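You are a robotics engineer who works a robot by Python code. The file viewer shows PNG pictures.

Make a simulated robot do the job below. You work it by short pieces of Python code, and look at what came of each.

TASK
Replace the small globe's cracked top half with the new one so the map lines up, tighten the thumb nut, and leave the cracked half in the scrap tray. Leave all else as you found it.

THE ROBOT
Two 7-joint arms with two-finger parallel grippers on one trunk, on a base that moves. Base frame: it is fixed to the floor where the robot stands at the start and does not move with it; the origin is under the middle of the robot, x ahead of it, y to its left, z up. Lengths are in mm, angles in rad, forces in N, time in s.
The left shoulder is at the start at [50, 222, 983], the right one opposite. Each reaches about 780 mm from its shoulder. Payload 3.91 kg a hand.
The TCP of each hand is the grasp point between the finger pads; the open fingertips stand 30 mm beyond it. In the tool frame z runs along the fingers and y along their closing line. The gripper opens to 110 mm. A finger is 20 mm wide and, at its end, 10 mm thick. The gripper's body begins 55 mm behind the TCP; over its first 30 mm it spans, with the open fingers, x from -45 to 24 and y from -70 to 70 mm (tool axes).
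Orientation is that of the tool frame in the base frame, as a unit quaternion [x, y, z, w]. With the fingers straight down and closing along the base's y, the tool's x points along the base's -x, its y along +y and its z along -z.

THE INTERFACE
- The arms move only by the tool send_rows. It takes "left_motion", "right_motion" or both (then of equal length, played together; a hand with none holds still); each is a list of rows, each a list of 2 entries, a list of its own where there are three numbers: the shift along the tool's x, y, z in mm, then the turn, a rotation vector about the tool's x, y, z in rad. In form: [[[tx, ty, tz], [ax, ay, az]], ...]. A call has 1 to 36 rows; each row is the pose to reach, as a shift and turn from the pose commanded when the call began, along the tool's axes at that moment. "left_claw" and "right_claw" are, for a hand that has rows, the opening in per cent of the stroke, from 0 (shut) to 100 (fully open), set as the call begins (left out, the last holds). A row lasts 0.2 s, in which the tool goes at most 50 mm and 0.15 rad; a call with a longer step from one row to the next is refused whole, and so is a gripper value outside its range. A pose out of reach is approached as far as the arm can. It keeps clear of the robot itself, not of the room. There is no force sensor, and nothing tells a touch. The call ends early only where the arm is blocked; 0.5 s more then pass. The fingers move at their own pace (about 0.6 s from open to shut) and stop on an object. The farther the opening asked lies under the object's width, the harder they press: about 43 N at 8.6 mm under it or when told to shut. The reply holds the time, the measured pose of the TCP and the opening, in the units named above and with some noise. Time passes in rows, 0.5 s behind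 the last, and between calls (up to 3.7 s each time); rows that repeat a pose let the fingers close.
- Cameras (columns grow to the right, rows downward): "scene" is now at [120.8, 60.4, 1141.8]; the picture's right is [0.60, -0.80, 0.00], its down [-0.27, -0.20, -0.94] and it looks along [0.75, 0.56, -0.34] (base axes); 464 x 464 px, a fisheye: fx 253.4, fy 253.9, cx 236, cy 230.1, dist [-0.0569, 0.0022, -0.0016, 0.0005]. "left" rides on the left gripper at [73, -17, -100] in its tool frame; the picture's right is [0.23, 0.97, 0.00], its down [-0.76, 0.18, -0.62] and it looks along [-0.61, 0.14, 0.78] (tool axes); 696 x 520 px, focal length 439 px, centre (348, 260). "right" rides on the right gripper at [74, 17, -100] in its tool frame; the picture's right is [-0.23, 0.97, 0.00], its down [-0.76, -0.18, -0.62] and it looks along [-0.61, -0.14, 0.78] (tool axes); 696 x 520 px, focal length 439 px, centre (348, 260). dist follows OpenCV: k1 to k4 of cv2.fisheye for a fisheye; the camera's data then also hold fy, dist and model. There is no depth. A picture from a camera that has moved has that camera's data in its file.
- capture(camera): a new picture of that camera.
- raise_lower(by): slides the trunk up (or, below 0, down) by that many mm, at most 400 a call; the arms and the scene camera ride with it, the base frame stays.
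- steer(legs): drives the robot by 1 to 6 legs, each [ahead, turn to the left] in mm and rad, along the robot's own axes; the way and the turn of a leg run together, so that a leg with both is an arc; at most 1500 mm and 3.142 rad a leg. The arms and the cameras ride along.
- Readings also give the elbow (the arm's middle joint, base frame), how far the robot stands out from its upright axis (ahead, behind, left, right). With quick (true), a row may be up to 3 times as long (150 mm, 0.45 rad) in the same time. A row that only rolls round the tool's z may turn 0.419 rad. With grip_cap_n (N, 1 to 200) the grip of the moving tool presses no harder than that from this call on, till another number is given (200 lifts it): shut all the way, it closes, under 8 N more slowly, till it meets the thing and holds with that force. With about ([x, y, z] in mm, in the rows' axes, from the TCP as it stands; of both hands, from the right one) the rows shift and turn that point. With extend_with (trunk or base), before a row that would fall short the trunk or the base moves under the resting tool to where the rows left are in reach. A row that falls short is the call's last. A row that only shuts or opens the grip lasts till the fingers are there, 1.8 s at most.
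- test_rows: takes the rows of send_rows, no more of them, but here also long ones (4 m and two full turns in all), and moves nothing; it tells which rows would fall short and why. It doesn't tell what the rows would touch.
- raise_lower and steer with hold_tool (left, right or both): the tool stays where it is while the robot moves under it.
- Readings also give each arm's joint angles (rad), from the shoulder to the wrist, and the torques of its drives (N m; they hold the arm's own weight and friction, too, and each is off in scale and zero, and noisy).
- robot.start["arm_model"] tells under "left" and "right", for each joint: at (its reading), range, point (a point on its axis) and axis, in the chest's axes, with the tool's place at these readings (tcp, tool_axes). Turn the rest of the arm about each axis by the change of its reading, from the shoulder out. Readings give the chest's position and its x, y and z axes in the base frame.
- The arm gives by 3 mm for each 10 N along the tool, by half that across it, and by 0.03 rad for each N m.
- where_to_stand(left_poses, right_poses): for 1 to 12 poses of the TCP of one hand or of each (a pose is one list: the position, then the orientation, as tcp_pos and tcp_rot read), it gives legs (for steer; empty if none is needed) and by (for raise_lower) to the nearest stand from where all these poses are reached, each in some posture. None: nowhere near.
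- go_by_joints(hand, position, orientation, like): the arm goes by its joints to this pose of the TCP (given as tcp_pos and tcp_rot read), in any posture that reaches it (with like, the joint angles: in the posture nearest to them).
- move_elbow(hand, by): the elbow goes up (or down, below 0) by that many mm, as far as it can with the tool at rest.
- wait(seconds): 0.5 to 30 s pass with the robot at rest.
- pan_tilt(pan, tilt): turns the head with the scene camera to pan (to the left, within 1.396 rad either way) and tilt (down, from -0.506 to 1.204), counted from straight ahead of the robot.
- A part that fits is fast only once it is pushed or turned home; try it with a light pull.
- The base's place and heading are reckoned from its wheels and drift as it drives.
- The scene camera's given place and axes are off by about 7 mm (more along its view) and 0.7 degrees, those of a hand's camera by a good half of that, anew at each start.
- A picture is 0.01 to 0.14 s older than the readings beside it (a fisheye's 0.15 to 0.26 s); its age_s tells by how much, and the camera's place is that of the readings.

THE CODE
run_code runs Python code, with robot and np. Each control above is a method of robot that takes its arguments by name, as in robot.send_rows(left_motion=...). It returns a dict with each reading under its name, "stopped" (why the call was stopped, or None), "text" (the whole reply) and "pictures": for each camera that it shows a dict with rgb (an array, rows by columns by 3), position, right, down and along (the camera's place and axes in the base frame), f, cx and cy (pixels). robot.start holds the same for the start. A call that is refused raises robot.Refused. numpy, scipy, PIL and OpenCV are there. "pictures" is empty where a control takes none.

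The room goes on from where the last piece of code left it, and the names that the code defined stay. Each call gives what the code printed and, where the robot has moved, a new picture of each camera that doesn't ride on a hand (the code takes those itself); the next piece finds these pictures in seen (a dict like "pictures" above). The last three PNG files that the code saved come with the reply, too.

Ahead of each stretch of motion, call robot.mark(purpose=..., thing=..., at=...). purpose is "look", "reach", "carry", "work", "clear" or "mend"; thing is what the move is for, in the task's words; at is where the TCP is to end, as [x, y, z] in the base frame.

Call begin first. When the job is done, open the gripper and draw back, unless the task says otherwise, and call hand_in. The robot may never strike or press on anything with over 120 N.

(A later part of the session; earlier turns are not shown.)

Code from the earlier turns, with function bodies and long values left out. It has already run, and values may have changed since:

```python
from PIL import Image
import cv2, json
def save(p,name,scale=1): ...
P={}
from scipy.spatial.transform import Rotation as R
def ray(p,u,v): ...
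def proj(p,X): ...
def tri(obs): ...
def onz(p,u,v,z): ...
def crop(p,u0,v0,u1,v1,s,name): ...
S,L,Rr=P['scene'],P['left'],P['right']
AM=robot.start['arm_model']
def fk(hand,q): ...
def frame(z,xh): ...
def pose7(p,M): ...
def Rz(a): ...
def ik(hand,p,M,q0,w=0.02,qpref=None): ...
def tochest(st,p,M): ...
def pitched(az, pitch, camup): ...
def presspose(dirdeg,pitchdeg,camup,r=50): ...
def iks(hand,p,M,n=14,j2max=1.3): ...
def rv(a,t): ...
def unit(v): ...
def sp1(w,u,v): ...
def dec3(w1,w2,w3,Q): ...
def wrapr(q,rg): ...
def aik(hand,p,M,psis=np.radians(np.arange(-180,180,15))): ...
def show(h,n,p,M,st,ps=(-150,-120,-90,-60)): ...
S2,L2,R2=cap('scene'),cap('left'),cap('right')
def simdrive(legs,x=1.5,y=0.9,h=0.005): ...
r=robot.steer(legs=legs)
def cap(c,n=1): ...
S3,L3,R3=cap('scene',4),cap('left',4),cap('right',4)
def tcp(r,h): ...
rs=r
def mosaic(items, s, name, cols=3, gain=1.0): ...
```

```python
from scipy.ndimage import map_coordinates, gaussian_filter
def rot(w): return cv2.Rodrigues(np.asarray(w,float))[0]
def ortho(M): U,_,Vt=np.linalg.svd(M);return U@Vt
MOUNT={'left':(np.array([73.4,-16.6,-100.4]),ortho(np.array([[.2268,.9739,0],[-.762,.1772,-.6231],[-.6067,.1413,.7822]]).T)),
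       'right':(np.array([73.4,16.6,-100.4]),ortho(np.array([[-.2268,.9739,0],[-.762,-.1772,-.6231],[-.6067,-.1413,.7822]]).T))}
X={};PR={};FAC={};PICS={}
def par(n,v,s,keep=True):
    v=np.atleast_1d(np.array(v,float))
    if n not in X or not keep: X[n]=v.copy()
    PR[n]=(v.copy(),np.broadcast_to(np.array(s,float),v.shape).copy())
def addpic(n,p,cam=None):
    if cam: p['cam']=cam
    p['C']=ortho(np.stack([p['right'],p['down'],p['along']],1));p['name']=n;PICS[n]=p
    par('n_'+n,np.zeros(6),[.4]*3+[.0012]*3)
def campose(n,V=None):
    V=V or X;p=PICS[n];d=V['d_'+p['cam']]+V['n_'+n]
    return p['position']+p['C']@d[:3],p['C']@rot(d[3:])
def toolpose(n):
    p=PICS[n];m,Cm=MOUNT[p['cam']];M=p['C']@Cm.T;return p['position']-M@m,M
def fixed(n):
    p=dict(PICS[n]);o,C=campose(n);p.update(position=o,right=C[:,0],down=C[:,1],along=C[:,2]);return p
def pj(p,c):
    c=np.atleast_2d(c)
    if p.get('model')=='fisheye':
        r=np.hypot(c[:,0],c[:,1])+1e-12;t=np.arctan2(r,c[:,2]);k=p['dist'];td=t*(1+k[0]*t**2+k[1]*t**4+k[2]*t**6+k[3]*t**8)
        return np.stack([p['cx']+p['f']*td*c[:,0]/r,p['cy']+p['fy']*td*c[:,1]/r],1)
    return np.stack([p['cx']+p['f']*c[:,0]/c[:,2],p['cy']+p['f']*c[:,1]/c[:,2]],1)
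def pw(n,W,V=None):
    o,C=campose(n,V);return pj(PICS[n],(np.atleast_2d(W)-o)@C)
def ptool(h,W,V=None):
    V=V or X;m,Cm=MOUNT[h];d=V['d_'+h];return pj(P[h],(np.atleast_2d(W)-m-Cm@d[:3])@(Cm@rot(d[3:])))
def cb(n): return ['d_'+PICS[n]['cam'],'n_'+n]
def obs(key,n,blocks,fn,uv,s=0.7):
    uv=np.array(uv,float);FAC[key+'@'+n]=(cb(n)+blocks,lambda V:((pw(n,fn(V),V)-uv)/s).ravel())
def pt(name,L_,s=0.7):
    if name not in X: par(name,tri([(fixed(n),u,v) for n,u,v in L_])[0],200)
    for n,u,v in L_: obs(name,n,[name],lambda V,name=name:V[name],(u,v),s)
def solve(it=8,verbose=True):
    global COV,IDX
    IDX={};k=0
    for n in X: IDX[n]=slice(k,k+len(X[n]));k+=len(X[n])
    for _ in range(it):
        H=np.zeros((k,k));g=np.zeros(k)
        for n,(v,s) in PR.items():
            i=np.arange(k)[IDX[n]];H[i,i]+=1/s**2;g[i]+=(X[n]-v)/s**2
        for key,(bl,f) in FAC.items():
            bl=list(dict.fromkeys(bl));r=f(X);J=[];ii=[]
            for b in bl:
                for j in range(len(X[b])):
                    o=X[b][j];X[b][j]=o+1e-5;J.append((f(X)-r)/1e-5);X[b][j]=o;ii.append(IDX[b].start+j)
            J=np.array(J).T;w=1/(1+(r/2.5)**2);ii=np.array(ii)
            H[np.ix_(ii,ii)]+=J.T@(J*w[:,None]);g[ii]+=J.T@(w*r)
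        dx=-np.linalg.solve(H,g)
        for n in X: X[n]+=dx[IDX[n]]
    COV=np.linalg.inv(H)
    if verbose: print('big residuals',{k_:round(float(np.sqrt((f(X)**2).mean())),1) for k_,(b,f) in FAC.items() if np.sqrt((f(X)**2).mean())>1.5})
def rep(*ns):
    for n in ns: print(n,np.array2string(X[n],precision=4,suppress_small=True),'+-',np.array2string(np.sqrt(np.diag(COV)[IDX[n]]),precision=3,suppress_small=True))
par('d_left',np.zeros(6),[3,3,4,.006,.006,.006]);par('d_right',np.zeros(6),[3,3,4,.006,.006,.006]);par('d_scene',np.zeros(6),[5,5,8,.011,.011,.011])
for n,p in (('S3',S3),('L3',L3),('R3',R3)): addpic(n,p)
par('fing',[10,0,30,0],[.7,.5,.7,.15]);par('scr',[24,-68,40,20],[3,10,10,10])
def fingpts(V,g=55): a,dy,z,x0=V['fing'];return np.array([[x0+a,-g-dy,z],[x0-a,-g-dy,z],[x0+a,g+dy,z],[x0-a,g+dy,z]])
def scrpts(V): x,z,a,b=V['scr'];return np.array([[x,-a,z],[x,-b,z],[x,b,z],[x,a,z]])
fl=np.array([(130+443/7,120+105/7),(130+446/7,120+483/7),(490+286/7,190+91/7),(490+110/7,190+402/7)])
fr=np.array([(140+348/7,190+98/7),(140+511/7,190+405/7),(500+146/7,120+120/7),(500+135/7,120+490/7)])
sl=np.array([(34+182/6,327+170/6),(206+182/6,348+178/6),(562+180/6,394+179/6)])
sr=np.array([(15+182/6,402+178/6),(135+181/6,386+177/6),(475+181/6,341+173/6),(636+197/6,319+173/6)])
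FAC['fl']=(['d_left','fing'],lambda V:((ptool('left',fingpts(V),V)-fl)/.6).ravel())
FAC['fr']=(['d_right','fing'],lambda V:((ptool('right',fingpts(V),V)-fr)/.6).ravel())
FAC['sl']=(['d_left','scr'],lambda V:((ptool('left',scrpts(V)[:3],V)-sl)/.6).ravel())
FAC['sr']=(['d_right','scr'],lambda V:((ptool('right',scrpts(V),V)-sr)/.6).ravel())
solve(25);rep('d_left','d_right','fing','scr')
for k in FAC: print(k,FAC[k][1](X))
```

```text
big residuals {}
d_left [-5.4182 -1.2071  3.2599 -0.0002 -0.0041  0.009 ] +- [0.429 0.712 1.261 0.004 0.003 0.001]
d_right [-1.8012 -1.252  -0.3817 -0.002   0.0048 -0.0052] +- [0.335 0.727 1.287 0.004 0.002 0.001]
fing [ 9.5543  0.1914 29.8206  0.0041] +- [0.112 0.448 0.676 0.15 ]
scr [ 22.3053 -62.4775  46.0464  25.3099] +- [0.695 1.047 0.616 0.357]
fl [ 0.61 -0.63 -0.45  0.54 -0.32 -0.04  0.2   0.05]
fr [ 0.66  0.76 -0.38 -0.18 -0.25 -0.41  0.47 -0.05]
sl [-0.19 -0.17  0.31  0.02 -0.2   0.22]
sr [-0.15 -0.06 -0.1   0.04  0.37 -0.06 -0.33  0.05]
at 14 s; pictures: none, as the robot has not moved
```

```python
def Z(o,s): return lambda U,V_:(o[0]+U/s,o[1]+V_/s)
rA=Z((300,0),4);lA=Z((0,0),5);sA=Z((270,175),8);lG=Z((160,0),5);sG=Z((180,165),10);lN=Z((280,195),8)
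pt('bc-x',[('R3',*rA(304,76)),('L3',*lA(436,500)),('S3',*sA(220,745))])
pt('bc+y',[('R3',*rA(371,150)),('L3',*lA(566,644)),('S3',*sA(208,665))])
pt('bc+x',[('R3',*rA(309,221)),('L3',*lA(459,724)),('S3',*sA(302,662))])
pt('bc-y',[('R3',*rA(244,148)),('L3',*lA(323,590)),('S3',*sA(317,740))])
pt('tb-x',[('R3',*rA(124,297)),('L3',*lA(48,764)),('S3',*sA(503,712))])
pt('tb+y',[('R3',*rA(189,351)),('L3',*lA(196,886)),('S3',*sA(476,630))])
pt('tb+x',[('R3',*rA(138,420)),('L3',*lA(109,965)),('S3',*sA(558,625))])
pt('tb-xb',[('R3',*rA(123,262)),('L3',*lA(183,668))])
pt('sheetTL',[('R3',277,186.5),('S3',*sA(997,127))])
pt('hole',[('L3',*lN(570,901)),('R3',*rA(1105,504)),('S3',*sG(717,133))],.5)
pt('alaska',[('L3',*lN(333,660)),('R3',*rA(980,456)),('S3',*sG(772,257))])
pt('chuk',[('L3',*lN(418,668)),('R3',*rA(1020,441)),('S3',*sG(746,242))])
pt('indo',[('L3',*lN(791,256)),('R3',*rA(1121,258))])
pt('green',[('L3',*lG(655,451)),('S3',*sG(323,417))])
pt('crk',[('L3',*lG(770,138)),('S3',*sG(222,546))])
pt('lab',[('L3',*lG(781,478)),('S3',*sG(270,390))])
# left fingertip seen by the head camera
tL,ML=toolpose('L3')
def rays(n,uv):
    p=dict(PICS[n]);p.update(position=np.zeros(3),right=np.eye(3)[0],down=np.eye(3)[1],along=np.eye(3)[2])
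    return np.array([ray(p,u,v)[1] for u,v in uv])
def sph(key,n,blocks,fn,uv,s=0.7):
    D=rays(n,uv);f=PICS[n]['f']
    def r(V):
        o,C=campose(n,V);c,Rr_=fn(V);e=(c-o)@C;d=np.linalg.norm(e)
        return (np.arccos(D@e/d)-np.arcsin(Rr_/d))*f/s
    FAC[key+'@'+n]=(cb(n)+blocks,r)
def circ3(c,a,r,th):
    F=frame(a,[1,0,0]);return c+r*(np.outer(np.cos(th),F[:,0])+np.outer(np.sin(th),F[:,1]))
def circ(key,n,blocks,fn,uv,s=0.7):
    uv=np.array(uv,float);th=np.linspace(0,2*np.pi,181)
    def r(V):
        q=pw(n,circ3(*fn(V),th),V);m=(q[1:]+q[:-1])/2;t=q[1:]-q[:-1];t/=np.linalg.norm(t,axis=1)[:,None]
        i=np.argmin(((uv[:,None]-m[None])**2).sum(2),1);e=uv-m[i]
        return (e[:,0]*t[i,1]-e[:,1]*t[i,0])/s
    FAC[key+'@'+n]=(cb(n)+blocks,r)
def cyl(key,n,blocks,fn,uv,s=0.7):
    D=rays(n,uv);f=PICS[n]['f']
    def r(V):
        o,C=campose(n,V);c,a,rr=fn(V);N=np.cross(D@C.T,a);N/=np.linalg.norm(N,axis=1)[:,None]
        return (np.abs(N@(c-o))-rr)/np.linalg.norm(c-o)*f/s
    FAC[key+'@'+n]=(cb(n)+blocks,r)
def AX(V,k='ax'): t,a=V[k];return np.array([np.sin(t)*np.cos(a),np.sin(t)*np.sin(a),np.cos(t)])
UP=np.array([0,0,1.])
par('gc',[708,508,872],30);par('ax',[np.radians(23.4),-1.7],[.03,.5]);par('Rs',58,5);par('nc',[922,558,750],30)
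par('col',[13,72],[3,10]);par('nut',[13,76,83,89],[3,10,10,10]);par('base',[62,8],[5,3]);par('zt',750,10)
FAC['nc_on_table']=(['nc','zt'],lambda V:(V['nc'][2:]-V['zt'])/1.0)
FAC['tb_on_table']=(['tb-xb','zt'],lambda V:(V['tb-xb'][2:]-V['zt'])/.3)
FAC['hole_model']=(['hole','nc','col'],lambda V:(V['hole']-V['nc']-UP*V['col'][1])/.1)
for k in('alaska','chuk','indo'): FAC[k+'_s']=([k,'nc','Rs'],lambda V,k=k:(np.linalg.norm(V[k]-V['nc'])-V['Rs'])/.2)
for k in('green','crk','lab'): FAC[k+'_s']=([k,'gc','Rs'],lambda V,k=k:(np.linalg.norm(V[k]-V['gc'])-V['Rs'])/.2)
GS=lambda V:(V['gc'],V['Rs'][0])
sph('gs','L3',['gc','Rs'],GS,[lG(*q) for q in[(345,3),(210,205),(169,400),(190,580),(500,962),(720,1006),(950,952),(1130,770),(1228,460),(1165,180),(1025,3)]])
sph('gs','S3',['gc','Rs'],GS,[sG(*q) for q in[(104,560),(190,360),(350,268),(687,570),(600,765),(390,857),(200,785)]])
sph('gs','R3',['gc','Rs'],GS,[rA(*q) for q in[(856,3),(920,38),(995,50),(1080,35),(1148,3)]])
circ('ctop','L3',['gc','ax','col'],lambda V:(V['gc']+AX(V)*V['col'][1],AX(V),V['col'][0]),[lG(*q) for q in[(290,552),(360,580),(420,645),(451,730),(440,790)]],1.0)
circ('cbot','L3',['gc','ax','col','Rs'],lambda V:(V['gc']+AX(V)*np.sqrt(V['Rs'][0]**2-V['col'][0]**2),AX(V),V['col'][0]),[lG(*q) for q in[(395,507),(460,530),(520,600),(545,680),(530,738)]],1.0)
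cyl('ccyl','L3',['gc','ax','col'],lambda V:(V['gc']+65*AX(V),AX(V),V['col'][0]),[lG(*q) for q in[(290,545),(345,518),(450,797),(505,760)]],1.0)
circ('nbot','L3',['gc','ax','nut'],lambda V:(V['gc']+AX(V)*V['nut'][1],AX(V),V['nut'][0]),[lG(*q) for q in[(265,574),(335,598),(395,665),(421,750),(410,810)]],1.0)
cyl('ncyl','L3',['gc','ax','nut'],lambda V:(V['gc']+80*AX(V),AX(V),V['nut'][0]),[lG(*q) for q in[(170,605),(225,578),(345,868),(395,832)]],1.0)
circ('ntop','L3',['gc','ax','nut'],lambda V:(V['gc']+AX(V)*V['nut'][2],AX(V),V['nut'][0]),[lG(*q) for q in[(290,650),(345,725),(366,800)]],1.5)
cyl('ncyl','S3',['gc','ax','nut'],lambda V:(V['gc']+80*AX(V),AX(V),V['nut'][0]),[sG(*q) for q in[(455,335),(592,360)]],.7)
circ('nbot','S3',['gc','ax','nut'],lambda V:(V['gc']+AX(V)*V['nut'][1],AX(V),V['nut'][0]),[sG(*q) for q in[(470,382),(515,404),(560,398)]],.7)
circ('nct','L3',['nc','col'],lambda V:(V['nc']+UP*V['col'][1],UP,V['col'][0]),[lN(*q) for q in[(462,900),(490,850),(570,824),(650,850),(680,900),(650,957),(570,982),(492,957)]],.5)
circ('ncb','L3',['nc','col','Rs'],lambda V:(V['nc']+UP*np.sqrt(V['Rs'][0]**2-V['col'][0]**2),UP,V['col'][0]),[lN(*q) for q in[(500,757),(570,735),(640,757)]],.7)
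circ('nrim','L3',['nc','Rs'],lambda V:(V['nc'],UP,V['Rs'][0]),[lN(*q) for q in[(300,230),(430,163),(570,146),(720,168),(850,240)]],.7)
sph('ns','L3',['nc','Rs'],lambda V:(V['nc'],V['Rs'][0]),[lN(*q) for q in[(128,520),(195,755),(330,895),(800,895),(945,750),(1009,520)]],.7)
circ('base','S3',['gc','base','zt'],lambda V:(np.r_[V['gc'][:2],V['zt'][0]+2],UP,V['base'][0]),[sG(*q) for q in[(166,910),(240,1040),(430,1103),(610,1030),(681,890)]],1.0)
solve(15);rep('d_left','d_right','d_scene','gc','ax','Rs','nc','col','nut','base','zt','hole')
print(np.degrees(X['ax']))
```

```text
big residuals {'bc-y@R3': 1.5, 'ntop@L3': 2.6}
d_left [-5.0008 -0.8938  3.4038  0.0023 -0.0067  0.0101] +- [0.313 0.598 1.223 0.003 0.002 0.001]
d_right [-2.1481 -0.9665 -0.2139  0.0001  0.0072 -0.0062] +- [0.237 0.593 1.25  0.003 0.002 0.001]
d_scene [ 4.3331  0.5089 -7.7842  0.0008  0.0121  0.0065] +- [2.363 2.512 2.082 0.005 0.004 0.004]
gc [704.1938 498.6593 872.9455] +- [1.051 0.516 2.041]
ax [ 0.4103 -1.586 ] +- [0.005 0.013]
Rs [60.3733] +- [0.354]
nc [915.5844 548.1565 755.503 ] +- [2.061 0.869 2.751]
col [13.1604 74.662 ] +- [0.162 0.563]
nut [12.8591 79.0296 63.4822 89.    ] +- [ 0.232  0.802  0.98  10.   ]
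base [60.6441  8.    ] +- [1.201 3.   ]
zt [756.0221] +- [2.729]
hole [915.5639 548.1436 830.1438] +- [2.059 0.87  2.403]
[ 23.51 -90.87]
at 14 s; pictures: none, as the robot has not moved
```

```python
par('Rs',60,.15);par('ax',[np.radians(23.45),-1.586],[.003,.5]);X['nut'][2]=90
FAC.pop('ntop@L3');solve(5)
def overlay(n,curves,box,s,name=None,gain=1.0,col=(255,0,0)):
    u0,v0,u1,v1=box;a=(255*(PICS[n]['rgb']/255.)**(1/gain)).astype(np.uint8)
    im=np.array(Image.fromarray(a).crop(box).resize(((u1-u0)*s,(v1-v0)*s),Image.BICUBIC))
    for c in curves:
        q=(pw(n,c)-[u0,v0])*s
        for x,y in q:
            if abs(x)<1e4 and abs(y)<1e4: cv2.circle(im,(int(x*8-4),int(y*8-4)),10,col,-1,cv2.LINE_AA,3)
    if name: Image.fromarray(im).save(name)
    return im
TH=np.linspace(0,2*np.pi,61)
def gcurves(hs=(79,88,93)):
    a=AX(X);c=X['gc'];Rs=X['Rs'][0]
    return [circ3(c+a*Rs*np.sin(l),a,Rs*np.cos(l),TH) for l in np.radians([0,30,60])]+[circ3(c+a*X['col'][1],a,X['col'][0],TH)]+[circ3(c+a*h,a,X['nut'][0],TH) for h in hs]
overlay('L3',gcurves(),(160,0,420,220),5,'c1.png')
def unwrap(n,c,a,N=700,latmin=-20,xh=(1,0,0)):
    # azimuthal-equidistant map seen from outside the north pole; map x = frame x
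    F=frame(a,xh);g=(np.arange(N)+.5-N/2)/(N/2)*np.radians(90-latmin);gx,gy=np.meshgrid(g,-g);t=np.hypot(gx,gy)
    nrm=np.stack([np.sin(t)*gx/t,np.sin(t)*gy/t,np.cos(t)],-1).reshape(-1,3)@F.T;W=c+60*nrm;o,_=campose(n)
    v=o-W;cs=(v*nrm).sum(1)/np.linalg.norm(v,axis=1);q=pw(n,W)-.5
    im=cv2.remap(PICS[n]['rgb'],q[:,0].reshape(N,N).astype(np.float32),q[:,1].reshape(N,N).astype(np.float32),cv2.INTER_CUBIC)
    im[((cs<.15).reshape(N,N))|(t>np.radians(90-latmin))]=0
    return im
ims=[unwrap('L3',X['gc'],AX(X)),unwrap('S3',X['gc'],AX(X)),unwrap('L3',X['nc'],UP),unwrap('R3',X['nc'],UP)]
Image.fromarray(np.vstack([np.hstack(ims[:2]),np.hstack(ims[2:])])).save('c2.png')
rep('gc','ax','nc','col','nut','zt')
```

```text
big residuals {'bc-y@R3': 1.6}
gc [703.7636 498.5615 874.331 ] +- [0.953 0.494 1.467]
ax [ 0.4094 -1.5867] +- [0.003 0.012]
nc [914.1577 547.7085 757.3773] +- [1.455 0.729 1.956]
col [13.0975 74.3019] +- [0.136 0.406]
nut [12.795  78.6255 83.     89.    ] +- [ 0.222  0.638 10.    10.   ]
zt [757.751] +- [2.061]
at 14 s; pictures: c1.png, c2.png
```

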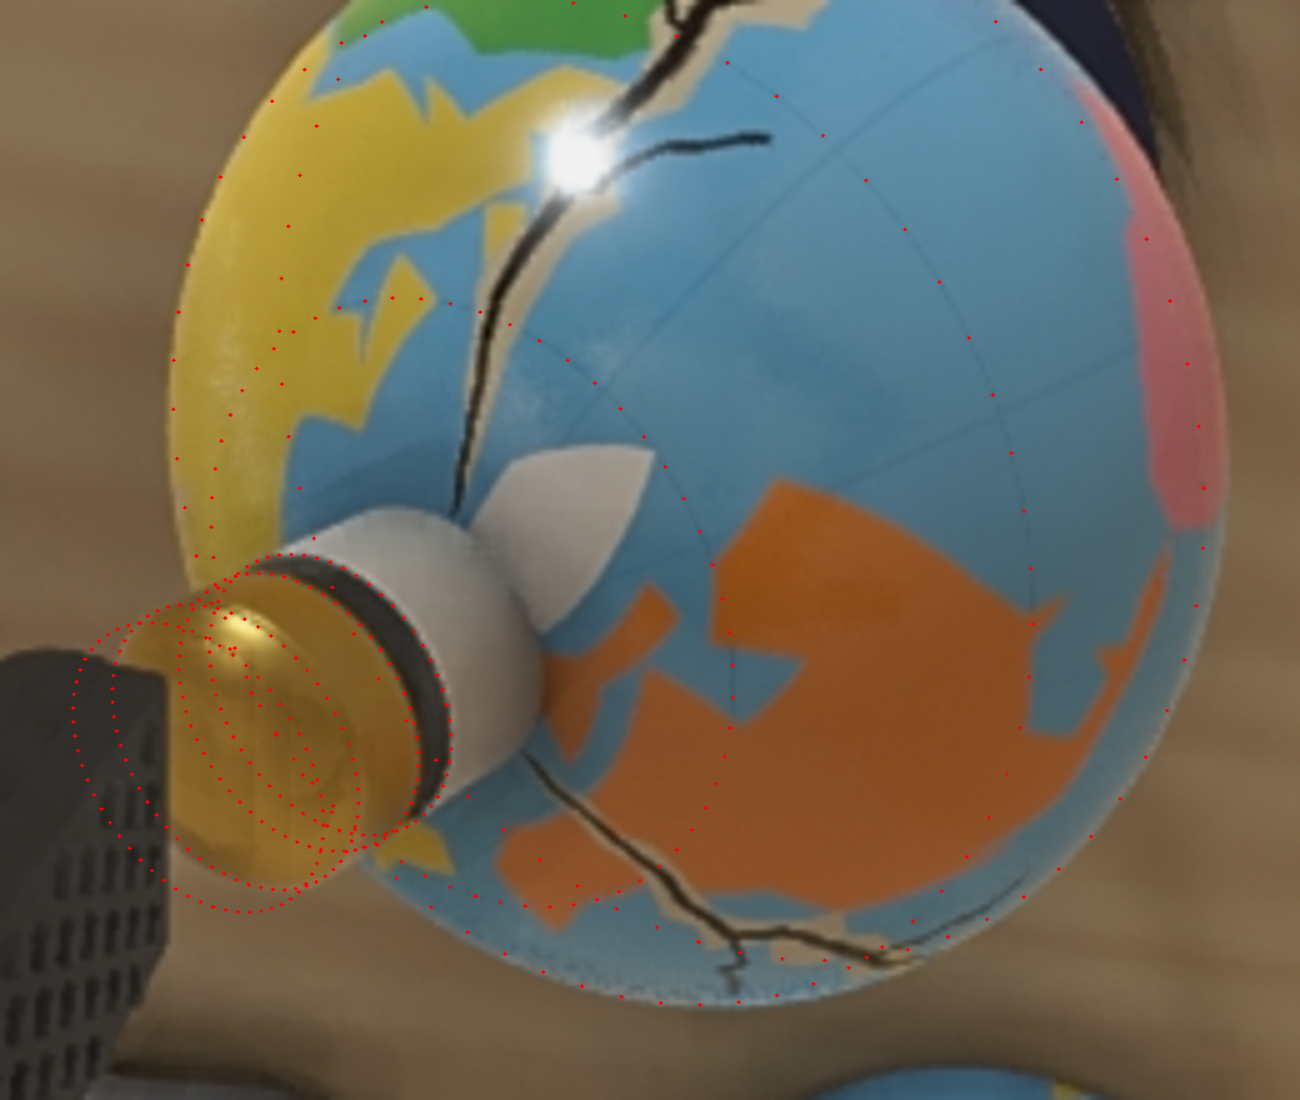

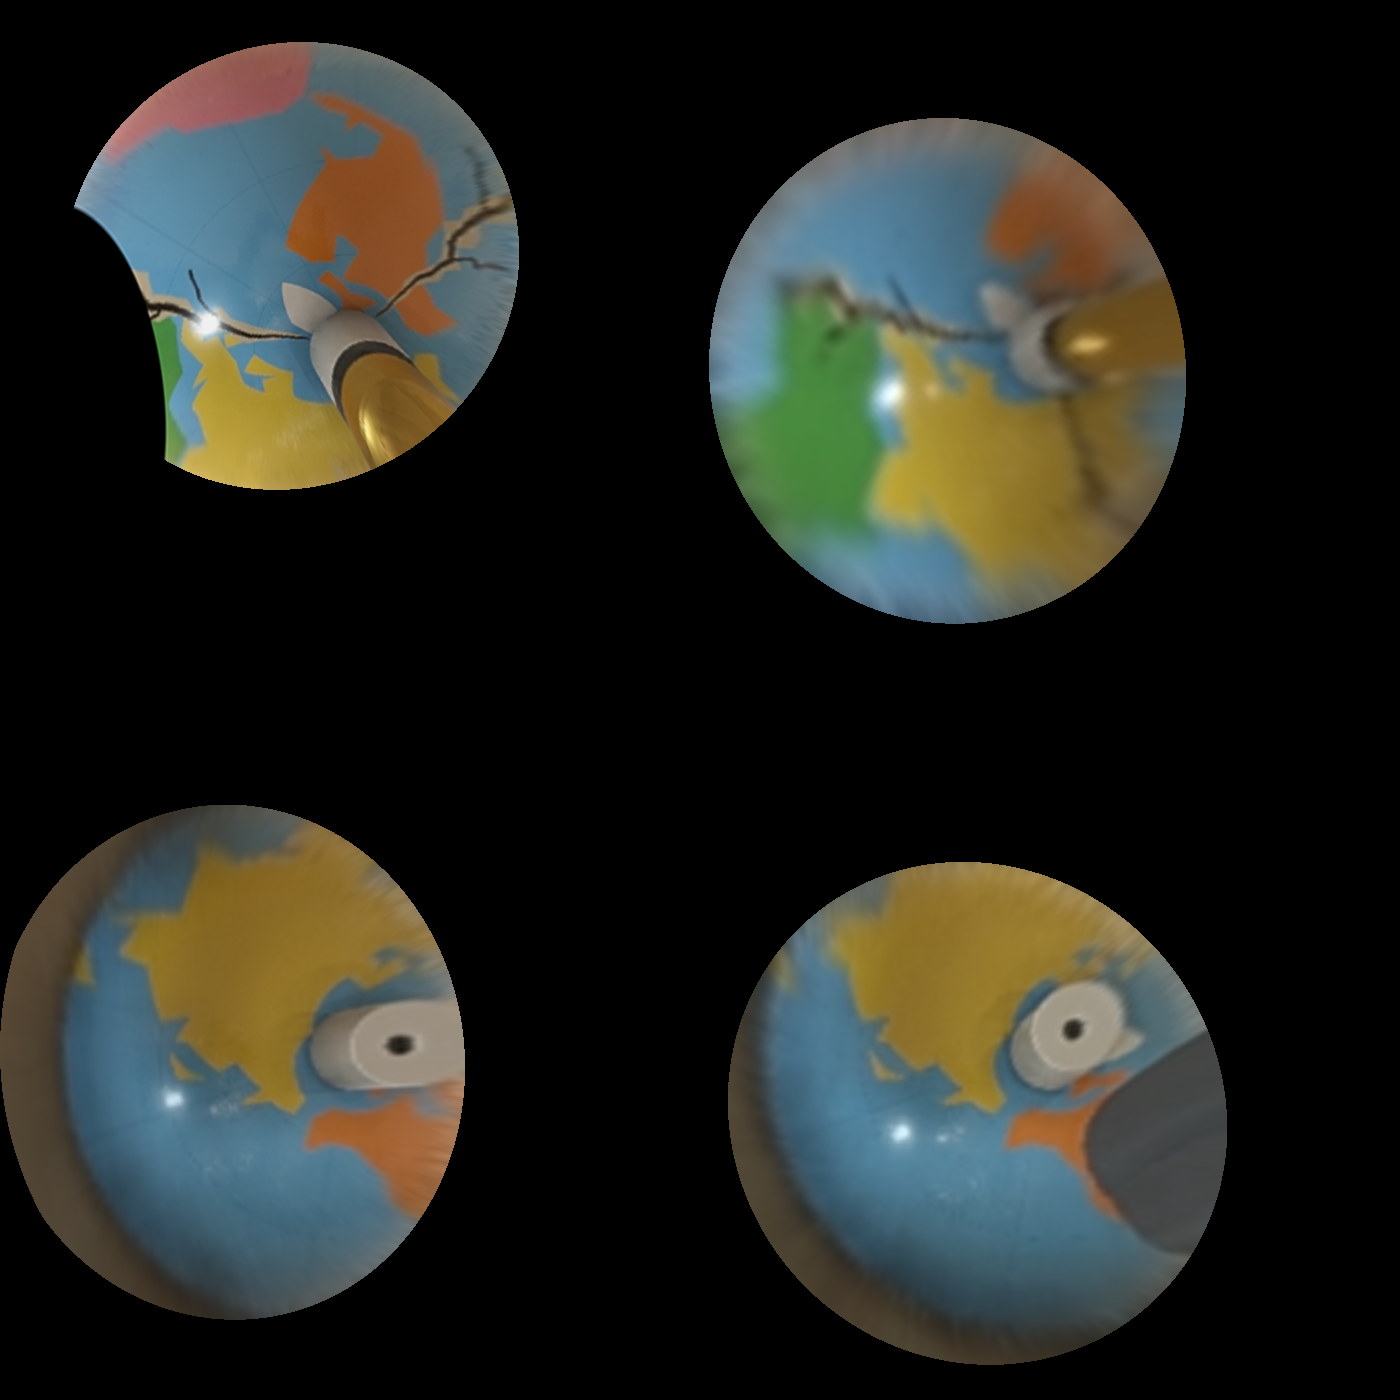

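```python
from scipy.interpolate import CubicSpline, PchipInterpolator
from scipy.spatial import cKDTree
def boxpts(lo,hi,st_=8):
    g=[np.linspace(l,h,max(2,int(np.ceil((h-l)/st_))+1)) for l,h in zip(lo,hi)]
    G=np.stack(np.meshgrid(*g,indexing='ij'),-1).reshape(-1,3)
    return G[((G==np.array(lo))|(G==np.array(hi))).any(1)]
def handpts(h,gap):
    g=gap/2;m,Cm=MOUNT[h]
    f=[boxpts([-10,g,5],[10,g+10,30],5),boxpts([-10,g,-55],[10,g+16,5],6)]
    f+= [a*[1,-1,1] for a in f]
    b=[boxpts([-45,-70,-85],[24,70,-55]),boxpts([-50,-70,-125],[35,70,-85]),boxpts([-45,-45,-235],[45,45,-125],15),m+boxpts([-22,-22,-30],[22,22,4])@Cm.T]
    return np.vstack(f),np.vstack(b)
def sdcyl(W,c,a,r,h0,h1):
    e=W-c;t=e@a;rad=np.linalg.norm(e-np.outer(t,a),axis=1);dx=rad-r;dy=np.maximum(h0-t,t-h1)
    return np.minimum(np.maximum(dx,dy),0)+np.hypot(np.maximum(dx,0),np.maximum(dy,0))
def sdworld(W):
    a=AX(X);c=X['gc'];zt=X['zt'][0]
    n=np.array([-(1018-757),0,820-680.]);n/=np.linalg.norm(n)
    sheet=np.maximum.reduce([(W-[675,0,757])@n,W[:,1]-225,W[:,2]-1020,W[:,0]-850])
    return dict(globe=np.linalg.norm(W-c,axis=1)-60,nut=sdcyl(W,c,a,13,55,93),table=np.where(W[:,0]>440,W[:,2]-zt,999),new=np.minimum(np.linalg.norm(W-X['nc'],axis=1)-60,sdcyl(W,X['nc'],UP,13,0,75)),wall=np.minimum(835-W[:,1],1055-W[:,0]),sheet=sheet)
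def clear(h,poses,gap,extra=None):
    f,b=handpts(h,gap);out={}
    for nm,pts in (('f',f),('b',b))+((('x',extra),) if extra is not None else ()):
        for p,M in poses:
            for k,d in sdworld(pts@M.T+p).items(): out[nm+'.'+k]=min(out.get(nm+'.'+k,999),round(float(d.min())))
    return {k:v for k,v in out.items() if v<60}
def between(PL,PR_,gl=60,gr=60):
    a=np.vstack(handpts('left',gl));b=np.vstack(handpts('right',gr))
    return round(min(cKDTree(a@l[1].T+l[0]).query(b@r[1].T+r[0])[0].min() for l,r in zip(PL,PR_)))
def swing(M0,M1):
    z0,z1=M0[:,2],M1[:,2];c=np.cross(z0,z1);s=np.linalg.norm(c)
    return rot(c/s*np.arctan2(s,z0@z1))@M0 if s>1e-9 else M0
def path(way,vmax=35,wmax=0.12,n=None,turns=None,ease=True,rollmax=None):
    # way: list of (p,M); the roll between waypoints may be given whole turns
    K=len(way);ps=np.array([w[0] for w in way],float);zs=np.array([w[1][:,2] for w in way]);rl=[0];Mref=[way[0][1]]
    for i in range(1,K):
        D=swing(way[i-1][1],way[i][1]).T@way[i][1];rl.append(rl[-1]+np.arctan2(D[1,0],D[0,0])+(2*np.pi*turns[i-1] if turns else 0))
    rl=np.array(rl);dz=np.arccos(np.clip((zs[1:]*zs[:-1]).sum(1),-1,1))
    t=np.r_[0,np.cumsum(np.maximum.reduce([np.linalg.norm(np.diff(ps,axis=0),axis=1)/vmax,np.hypot(dz/wmax,np.diff(rl)/(rollmax or wmax)),np.full(K-1,.3)]))]
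    fp=PchipInterpolator(t,ps);fz=PchipInterpolator(t,zs);fr=PchipInterpolator(t,rl)
    def at(s):
        i=min(np.searchsorted(t,s,'right')-1,K-2);z=unit(fz(s));M=swing(way[i][1],np.stack([z,z,z],1))
        return fp(s),M@rot([0,0,float(fr(s))-rl[i]])
    N=n or int(np.ceil(t[-1]))+(2 if ease else 0)
    w=np.ones(N)
    if ease and N>=3:
        w[0]=w[-1]=.35
        if N>=6: w[1]=w[-2]=.75
    return [at(s) for s in np.minimum(np.cumsum(w)/w.sum()*t[-1],t[-1])]
CMD={h:tcp(rs,h) for h in('left','right')}
CMD={h:toolpose(n) for h,n in(('left','L3'),('right','R3'))}
def rows(h,poses):
    p0,M0=CMD[h]
    return [[[float(x) for x in M0.T@(p-p0)],[float(x) for x in R.from_matrix(M0.T@M).as_rotvec()]] for p,M in poses]
def steps(h,poses):
    a=[CMD[h]]+list(poses)
    return round(max(np.linalg.norm(x[0]-y[0]) for x,y in zip(a,a[1:])),1),round(max(R.from_matrix(x[1].T@y[1]).magnitude() for x,y in zip(a,a[1:])),3)
def test(left=None,right=None):
    kw={}
    if left: kw['left_motion']=rows('left',left)
    if right: kw['right_motion']=rows('right',right)
    print(robot.test_rows(**kw)['text'])
LOG=[]
def status(r,hs=('left','right')):
    for h in hs:
        p,M=tcp(r,h);p0,M0=CMD[h]
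        print(h,p,'err tool',M0.T@(p-p0),'world',p-p0,'mrad',(R.from_matrix(M0.T@M).as_rotvec()*1000).round(),'gap',r[h+'_finger_gap'],'\n   q',np.array(r[h+'_joint angles']),'tq',np.array(r[h+'_joint torques']),'elbow',np.array(r[h+'_elbow']).round())
def go(left=None,right=None,lc=None,rc=None,quiet=False,**kw):
    global rs
    if left: kw['left_motion']=rows('left',left)
    if right: kw['right_motion']=rows('right',right)
    if lc is not None: kw['left_claw']=lc
    if rc is not None: kw['right_claw']=rc
    r=robot.send_rows(**kw);rs=r;LOG.append(r)
    if left: CMD['left']=left[-1]
    if right: CMD['right']=right[-1]
    if r['stopped']: print('STOPPED',r['stopped'],r['text'])
    if not quiet: print('t',r['time_s'],'chest',r['chest position']);status(r,[h for h,m in(('left',left),('right',right)) if m])
    return r
def onaxis(h,az):
    # tool along the spindle, TCP h above the globe's centre, tool x at azimuth az (rad)
    a=AX(X);F=frame(a,[1,0,0]);return X['gc']+a*h,frame(-a,F[:,0]*np.cos(az)+F[:,1]*np.sin(az))
ST=(319.2,233.3,0.003,1130.7)
Mp=pitched(np.radians(-91),np.radians(40),True)
pre=(np.array([705,498.6+61.6+40,792+45.]),Mp)
wl=[CMD['left'],(np.array([700,600,985.]),pitched(np.radians(-91),np.radians(66),True)@rot([0,0,.7])),pre]
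N=24
PL=path(wl,n=N);print(steps('left',PL),clear('left',PL,110))
for az in (-60,-75,-90): show('right','pre %d'%az,*onaxis(170,np.radians(az)),ST)
test(left=PL)
```

```text
(np.float64(19.3), 0.087) {'f.globe': 24, 'f.nut': 44, 'f.table': 52, 'b.wall': 25}
pre -60 d 484
     60 [ 2.01 -0.16 -1.83  1.34 -0.98  0.97  2.41] 0.24 [ 635.   78. 1251.]
     90 [ 1.69 -0.14 -1.46  1.34 -1.45  1.28  2.54] 0.27 [ 659.   72. 1169.]
pre -75 d 484
     60 [ 2.01 -0.16 -1.83  1.34 -0.98  0.97  2.68] 0.24 [ 635.   78. 1251.]
     90 [ 1.69 -0.14 -1.46  1.34 -1.45  1.28  2.8 ] 0.27 [ 659.   72. 1169.]
pre -90 d 484
     60 [ 2.01 -0.16 -1.83  1.34 -0.98  0.97  2.94] 0.24 [ 635.   78. 1251.]
     90 [ 1.69 -0.14 -1.46  1.34 -1.45  1.28  3.06] 0.27 [ 659.   72. 1169.]
every row is in reach
at 14 s; pictures: scene
```

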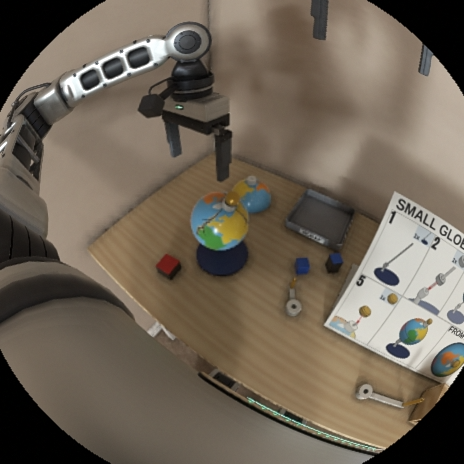

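```python
zt=X['zt'][0]
print('wall L3',[onz(fixed('L3'),u/2,v/2,zt).round() for u,v in[(1390,178),(1200,500),(1062,730)]])
print('wall S3',[onz(fixed('S3'),u/3,v/3,zt).round() for u,v in[(264,748),(450,590),(640,460)]])
print('tray rim',[onz(fixed('R3'),*rA(u,v),zt+22).round() for u,v in[(176,505),(645,398),(675,815),(262,890)]])
print('tray rim S',[onz(fixed('S3'),*sA(u,v),zt+22).round() for u,v in[(570,565),(128,355),(308,113),(680,278)]])
AZ0=np.radians(-68)
wr=[CMD['right'],(np.array([708,375,1150.]),onaxis(0,np.radians(65))[1]),onaxis(165,AZ0)]
wr[1]=(wr[1][0],swing(wr[1][1],frame([0,.25,-1],[1,0,0])))
N=24
PRr=path(wr,n=N);print(steps('right',PRr),clear('right',PRr,110),between(PL,PRr,110,110))
```

```text
wall L3 [array([706., 818., 758.]), array([876., 814., 758.]), array([1072.,  807.,  758.])]
wall S3 [array([498., 815., 758.]), array([752., 811., 758.]), array([1055.,  795.,  758.])]
tray rim [array([870., 257., 780.]), array([869., 417., 780.]), array([1034.,  419.,  780.]), array([1033.,  255.,  780.])]
tray rim S [array([875., 255., 780.]), array([874., 416., 780.]), array([1031.,  413.,  780.]), array([1033.,  257.,  780.])]
(np.float64(14.7), 0.196) {'f.nut': 59} 86
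at 14 s; pictures: none, as the robot has not moved
```

```python
def old(p,cam):
    p=dict(p);C=ortho(np.stack([p['right'],p['down'],p['along']],1));d=X['d_'+cam];C2=C@rot(d[3:])
    p.update(position=p['position']+C@d[:3],right=C2[:,0],down=C2[:,1],along=C2[:,2]);return p
oL,oL2,oR,oR2,oS,oS2=old(L,'left'),old(L2,'left'),old(Rr,'right'),old(R2,'right'),old(S,'scene'),old(S2,'scene')
h2=tri([(oL2,655/2,624/2),(oL,387/1.5,479/1.5),(oS2,804/3,556/3)]);print(h2,onz(fixed('S3'),*sA(190,1051),h2[0][2]))
h1=tri([(oR2,753/2,253/2),(oR,577/1.5,263/1.5),(oS2,977/3,714/3)]);print(h1,onz(fixed('S3'),1097/3,1174/3,h1[0][2]))
print('sheet',tri([(oL2,526/2,597/2),(oR2,971/2,328/2),(oS2,874/3,594/3)]),onz(fixed('S3'),*sA(433,1200),757))
print('skirting',[onz(oL2,u/2,v/2,0).round() for u,v in [(1172,3),(1113,145),(1043,325)]])
print('corner',onz(oL,1003/1.5,424/1.5,757),onz(fixed('S3'),264/3,748/3,757))
print('stem foot',onz(oL2,1040/2,683/2,764),'base L,R',onz(oL2,885/2,675/2,762),onz(oL2,990/2,598/2,760))
```

```text
(array([663.23, 291.85, 772.26]), [1.0, 0.6, 0.7]) [668.24 290.18 772.26]
(array([563.65,  65.13, 772.23]), [1.9, 0.9, 1.0]) [568.47  60.69 772.23]
sheet (array([665.97, 213.99, 756.13]), [1.5, 1.1, 2.3]) [669.84 211.17 757.  ]
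skirting [array([408., 835.,   0.]), array([562., 827.,   0.]), array([805., 821.,   0.])]
corner [489.29 822.76 757.  ] [497.62 815.38 757.  ]
stem foot [704.88 538.79 764.  ] base L,R [707.92 439.92 762.  ] [638.84 487.47 760.  ]
at 14 s; pictures: none, as the robot has not moved
```

```python
pre=(np.array([705,498.6+61.6+22,792+32.]),Mp)
wl=[CMD['left'],(np.array([700,603,975.]),pitched(np.radians(-91),np.radians(66),True)@rot([0,0,.7])),pre]
N=35
PL=path(wl,n=N);PRr=path(wr,n=N)
print(steps('left',PL),clear('left',PL,40),steps('right',PRr),clear('right',PRr,60),between(PL,PRr,110,110))
test(PL,PRr)
```

```text
(np.float64(13.5), 0.058) {'f.globe': 8, 'f.nut': 51, 'f.table': 39, 'b.globe': 50, 'b.wall': 42} (np.float64(9.9), 0.131) {'f.nut': 45} 87
right hand would fall short: row 26, 27, 28, 29, 30, 31, 32, 33, 34, 35 (row 26: joint 7 at its end (1 is at the shoulder); short by 2.0 mm and 1.606 rad; another posture of the arm reaches the last pose; with extend_with the robot looks for a place from which the rows are in reach)
at 14 s; pictures: scene
```

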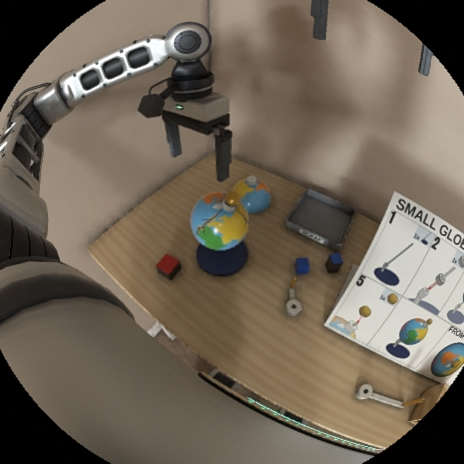

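```python
def rows(h,poses):
    p0,M0=CMD[h];out=[];prev=np.zeros(3)
    for p,M in poses:
        w=R.from_matrix(M0.T@M).as_rotvec();n=np.linalg.norm(w)
        if n>1e-6: w=min([w*(1+2*np.pi*k/n) for k in(0,-1,1)],key=lambda x:np.linalg.norm(x-prev))
        prev=w;out.append([[float(x) for x in M0.T@(p-p0)],[float(x) for x in w]])
    return out
wl=[CMD['left'],(np.array([700,600,985.]),pitched(np.radians(-91),np.radians(70),True)@rot([0,0,.8])),(np.array([704,610,890.]),pitched(np.radians(-91),np.radians(50),True)@rot([0,0,.15])),pre]
PL=path(wl,n=N)
print(steps('left',PL),clear('left',PL,40),between(PL,PRr,110,110))
print([round(float((p-190*M[:,2])[1])) for p,M in PL])
test(PL,PRr)
```

```text
(np.float64(19.0), 0.06) {'f.globe': 20, 'f.nut': 51, 'f.table': 39, 'b.globe': 50, 'b.wall': 33} 88
[533, 540, 550, 560, 570, 579, 588, 597, 606, 615, 623, 631, 638, 645, 652, 658, 664, 669, 675, 680, 686, 691, 696, 702, 707, 712, 718, 723, 728, 733, 735, 734, 731, 729, 728]
every row is in reach
at 14 s; pictures: scene
```

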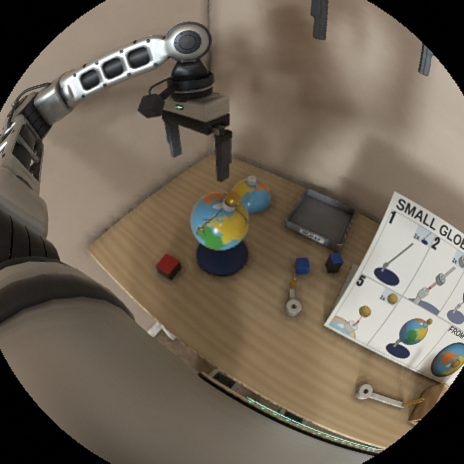

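```python
robot.mark(purpose="reach",thing="thumb nut and the globe's foot",at=[float(x) for x in PRr[-1][0]])
r=go(PL,PRr,lc=34,rc=45)
S4,L4,R4=cap('scene',4),cap('left',4),cap('right',4)
for n,p in (('S4',S4),('L4',L4),('R4',R4)): addpic(n,p)
for h,n in(('left','L4'),('right','R4')):
    p,M=toolpose(n);print(h,p-CMD[h][0],R.from_matrix(CMD[h][1].T@M).as_rotvec()*1000)
save(S4,'s.png',3)
def bcurves(): return [circ3(np.r_[X['gc'][:2],X['zt'][0]+z],UP,X['base'][0],TH) for z in(0,8)]
overlay('L4',bcurves(),(0,0,696,400),2,'l.png',1.5);overlay('R4',gcurves((79,88)),(0,0,696,400),2,'r.png')
```

```text
t 21.5 chest [319.3, 232.4, 1129.6]
left [705.7 581.8 824.4] err tool [ 0.56 -0.71  0.04] world [ 0.7 -0.4  0.4] mrad [-0. -7.  1.] gap 36.8 
   q [ 1.34  1.29 -1.91  1.41  2.58 -1.14  1.18] tq [ 7.97  2.56  4.87  0.58  0.53 -0.15 -0.02] elbow [ 466.  734. 1102.]
right [ 700.5  432.3 1026. ] err tool [-0.44  2.21 -0.53] world [-2.22 -0.59  0.31] mrad [ 0. -2.  0.] gap 49.9 
   q [ 2.25 -0.27 -2.12  1.34 -0.49  0.79  2.3 ] tq [12.35  5.55  2.87 -4.69  0.1  -0.6  -0.07] elbow [ 597.  109. 1300.]
left [ 1.04 -0.19  0.86] [-1.79 -5.87  1.64]
right [-1.55 -1.49  1.02] [-0.42 -3.29  0.03]
at 21 s; pictures: scene, s.png, l.png, r.png
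```

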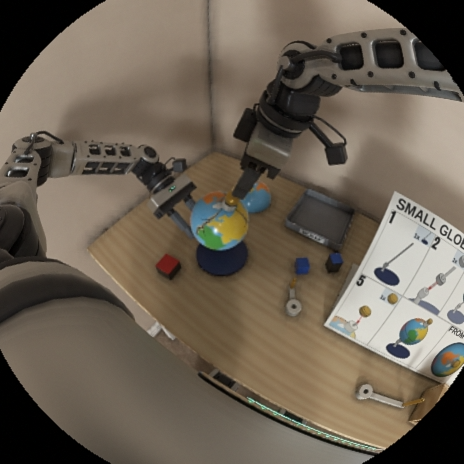

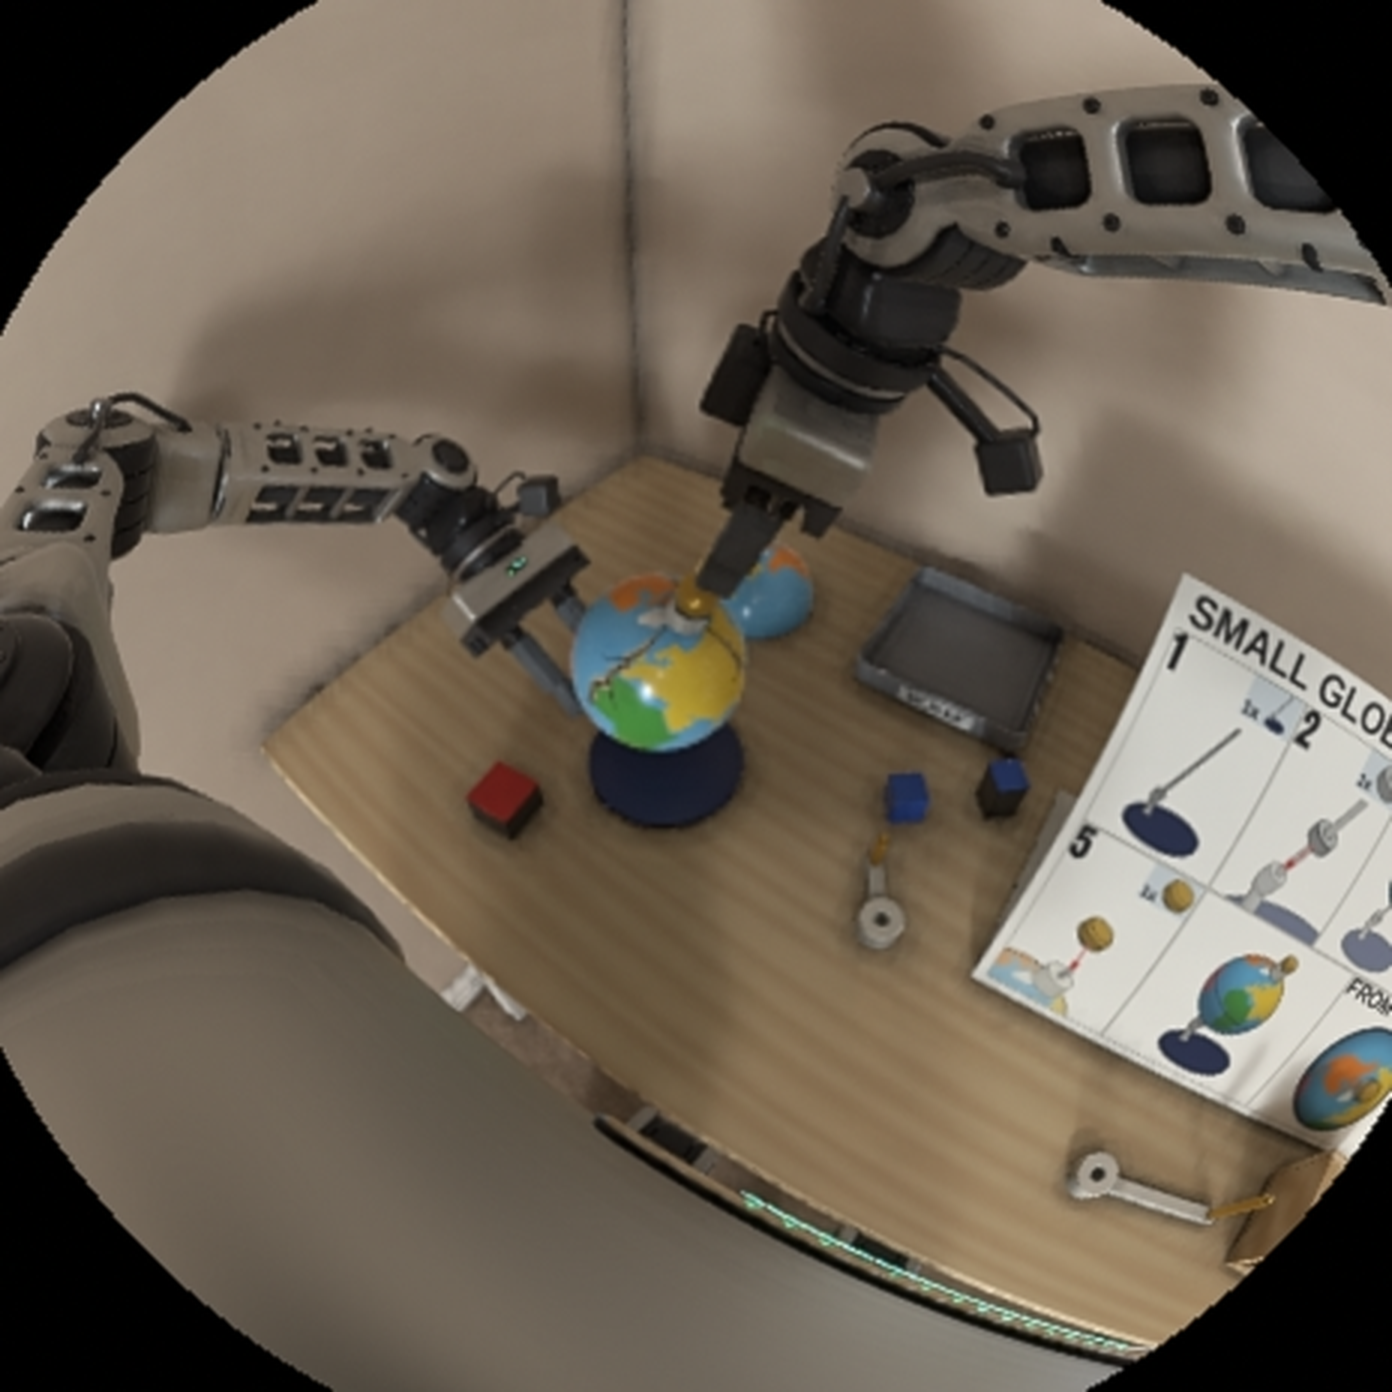

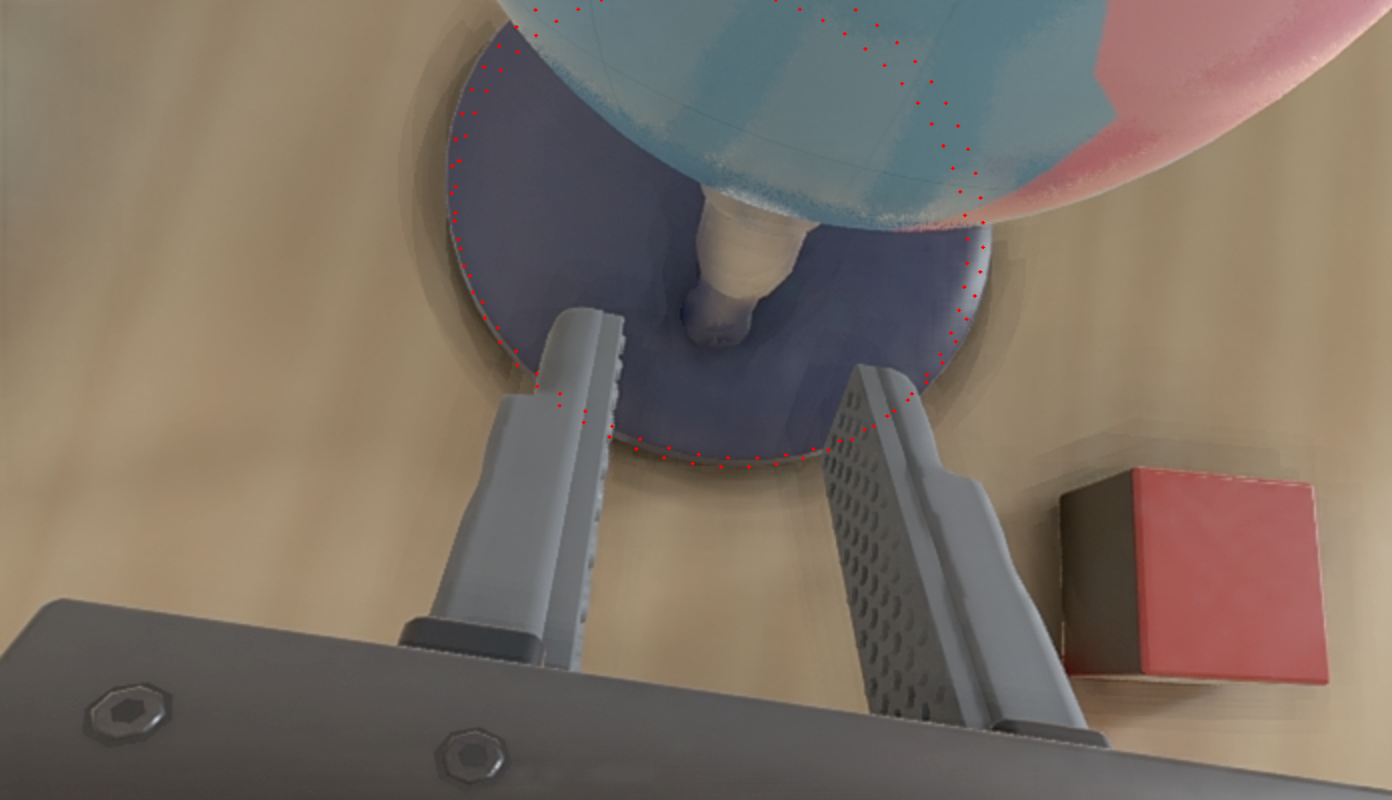

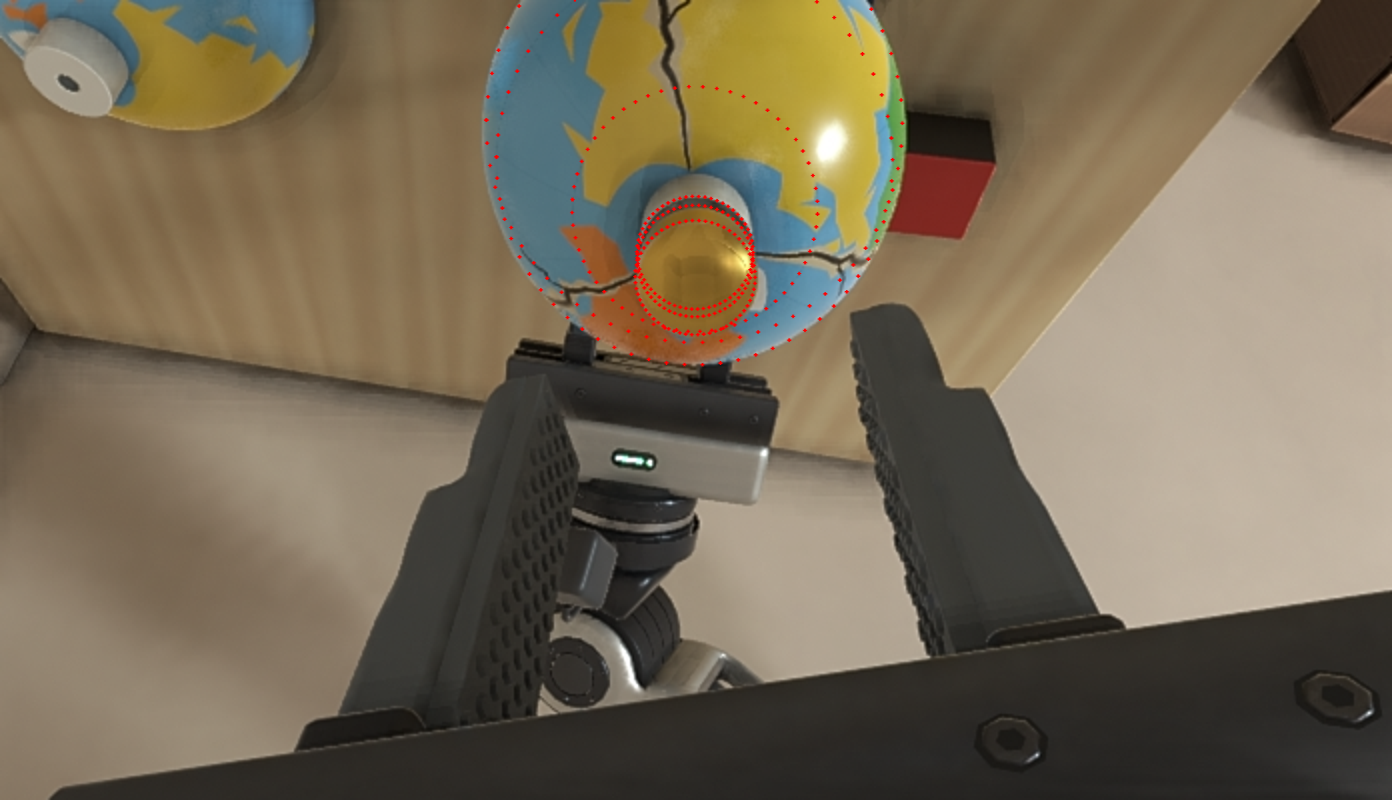

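```python
def edges(n,W,srch=3,mask=None,minc=6):
    q=pw(n,W);t=np.gradient(q,axis=0);t/=np.linalg.norm(t,axis=1)[:,None]+1e-9;nn=np.stack([t[:,1],-t[:,0]],1)
    im=PICS[n]['rgb'].astype(float);H,Wd=im.shape[:2];s=np.arange(-srch-1,srch+1.01,.25);out=[]
    for i,(a,b,tt) in enumerate(zip(q,nn,t)):
        if not(5<a[0]<Wd-5 and 5<a[1]<H-5) or (mask is not None and not mask(*a)): continue
        pr=np.mean([[map_coordinates(im[...,c],(a+k*tt+np.outer(s,b)-.5).T[::-1],order=1) for c in range(3)] for k in(-1,0,1)],0)
        g=np.linalg.norm(pr[:,8:]-pr[:,:-8],axis=0);ss=s[4:-4];j=g.argmax()
        if g[j]<minc or j in(0,len(g)-1): continue
        w=np.clip(g-.6*g[j],0,None)*(np.abs(ss-ss[j])<1.6);out.append(a+b*(w@ss/w.sum()))
    return np.array(out)
def limb(n,c,Rr_=60,K=48):
    o,_=campose(n);e=o-c;d=np.linalg.norm(e);return circ3(c+e/d*Rr_**2/d,e/d,Rr_*np.sqrt(1-Rr_**2/d**2),np.linspace(0,2*np.pi,K+1))
sph('gs','L3',['gc','Rs'],GS,edges('L3',limb('L3',X['gc']),3,lambda u,v:not(u<245 and v>108)),1.0)
sph('gs','R4',['gc','Rs'],GS,edges('R4',limb('R4',X['gc']),3),1.0)
sph('gs','L4',['gc','Rs'],GS,edges('L4',limb('L4',X['gc'],K=120),8),1.5)
sph('gs','S4',['gc','Rs'],GS,edges('S4',limb('S4',X['gc'],K=24),2,lambda u,v:not(u>222 and v<216) and u>196),.8)
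sph('ns','R4',['nc','Rs'],lambda V:(V['nc'],V['Rs'][0]),edges('R4',limb('R4',X['nc']),4,lambda u,v:u>62 and v>25),1.0)
mosaic([(R4,230,0,240,200)],6,'c1.png',1);mosaic([(R4,0,0,170,100),(R4,250,160,170,100),(L4,510,220,170,130)][:2],7,'c2.png',1,1.3)
solve(4);rep('gc','ax','nc','zt')
```

```text
big residuals {'bc-y@R3': 1.6}
gc [703.8238 498.2481 875.1527] +- [0.32  0.346 0.585]
ax [ 0.4092 -1.593 ] +- [0.003 0.01 ]
nc [913.8901 547.3646 758.7294] +- [0.808 0.601 1.195]
zt [759.0544] +- [1.414]
at 21 s; pictures: c1.png, c2.png
```

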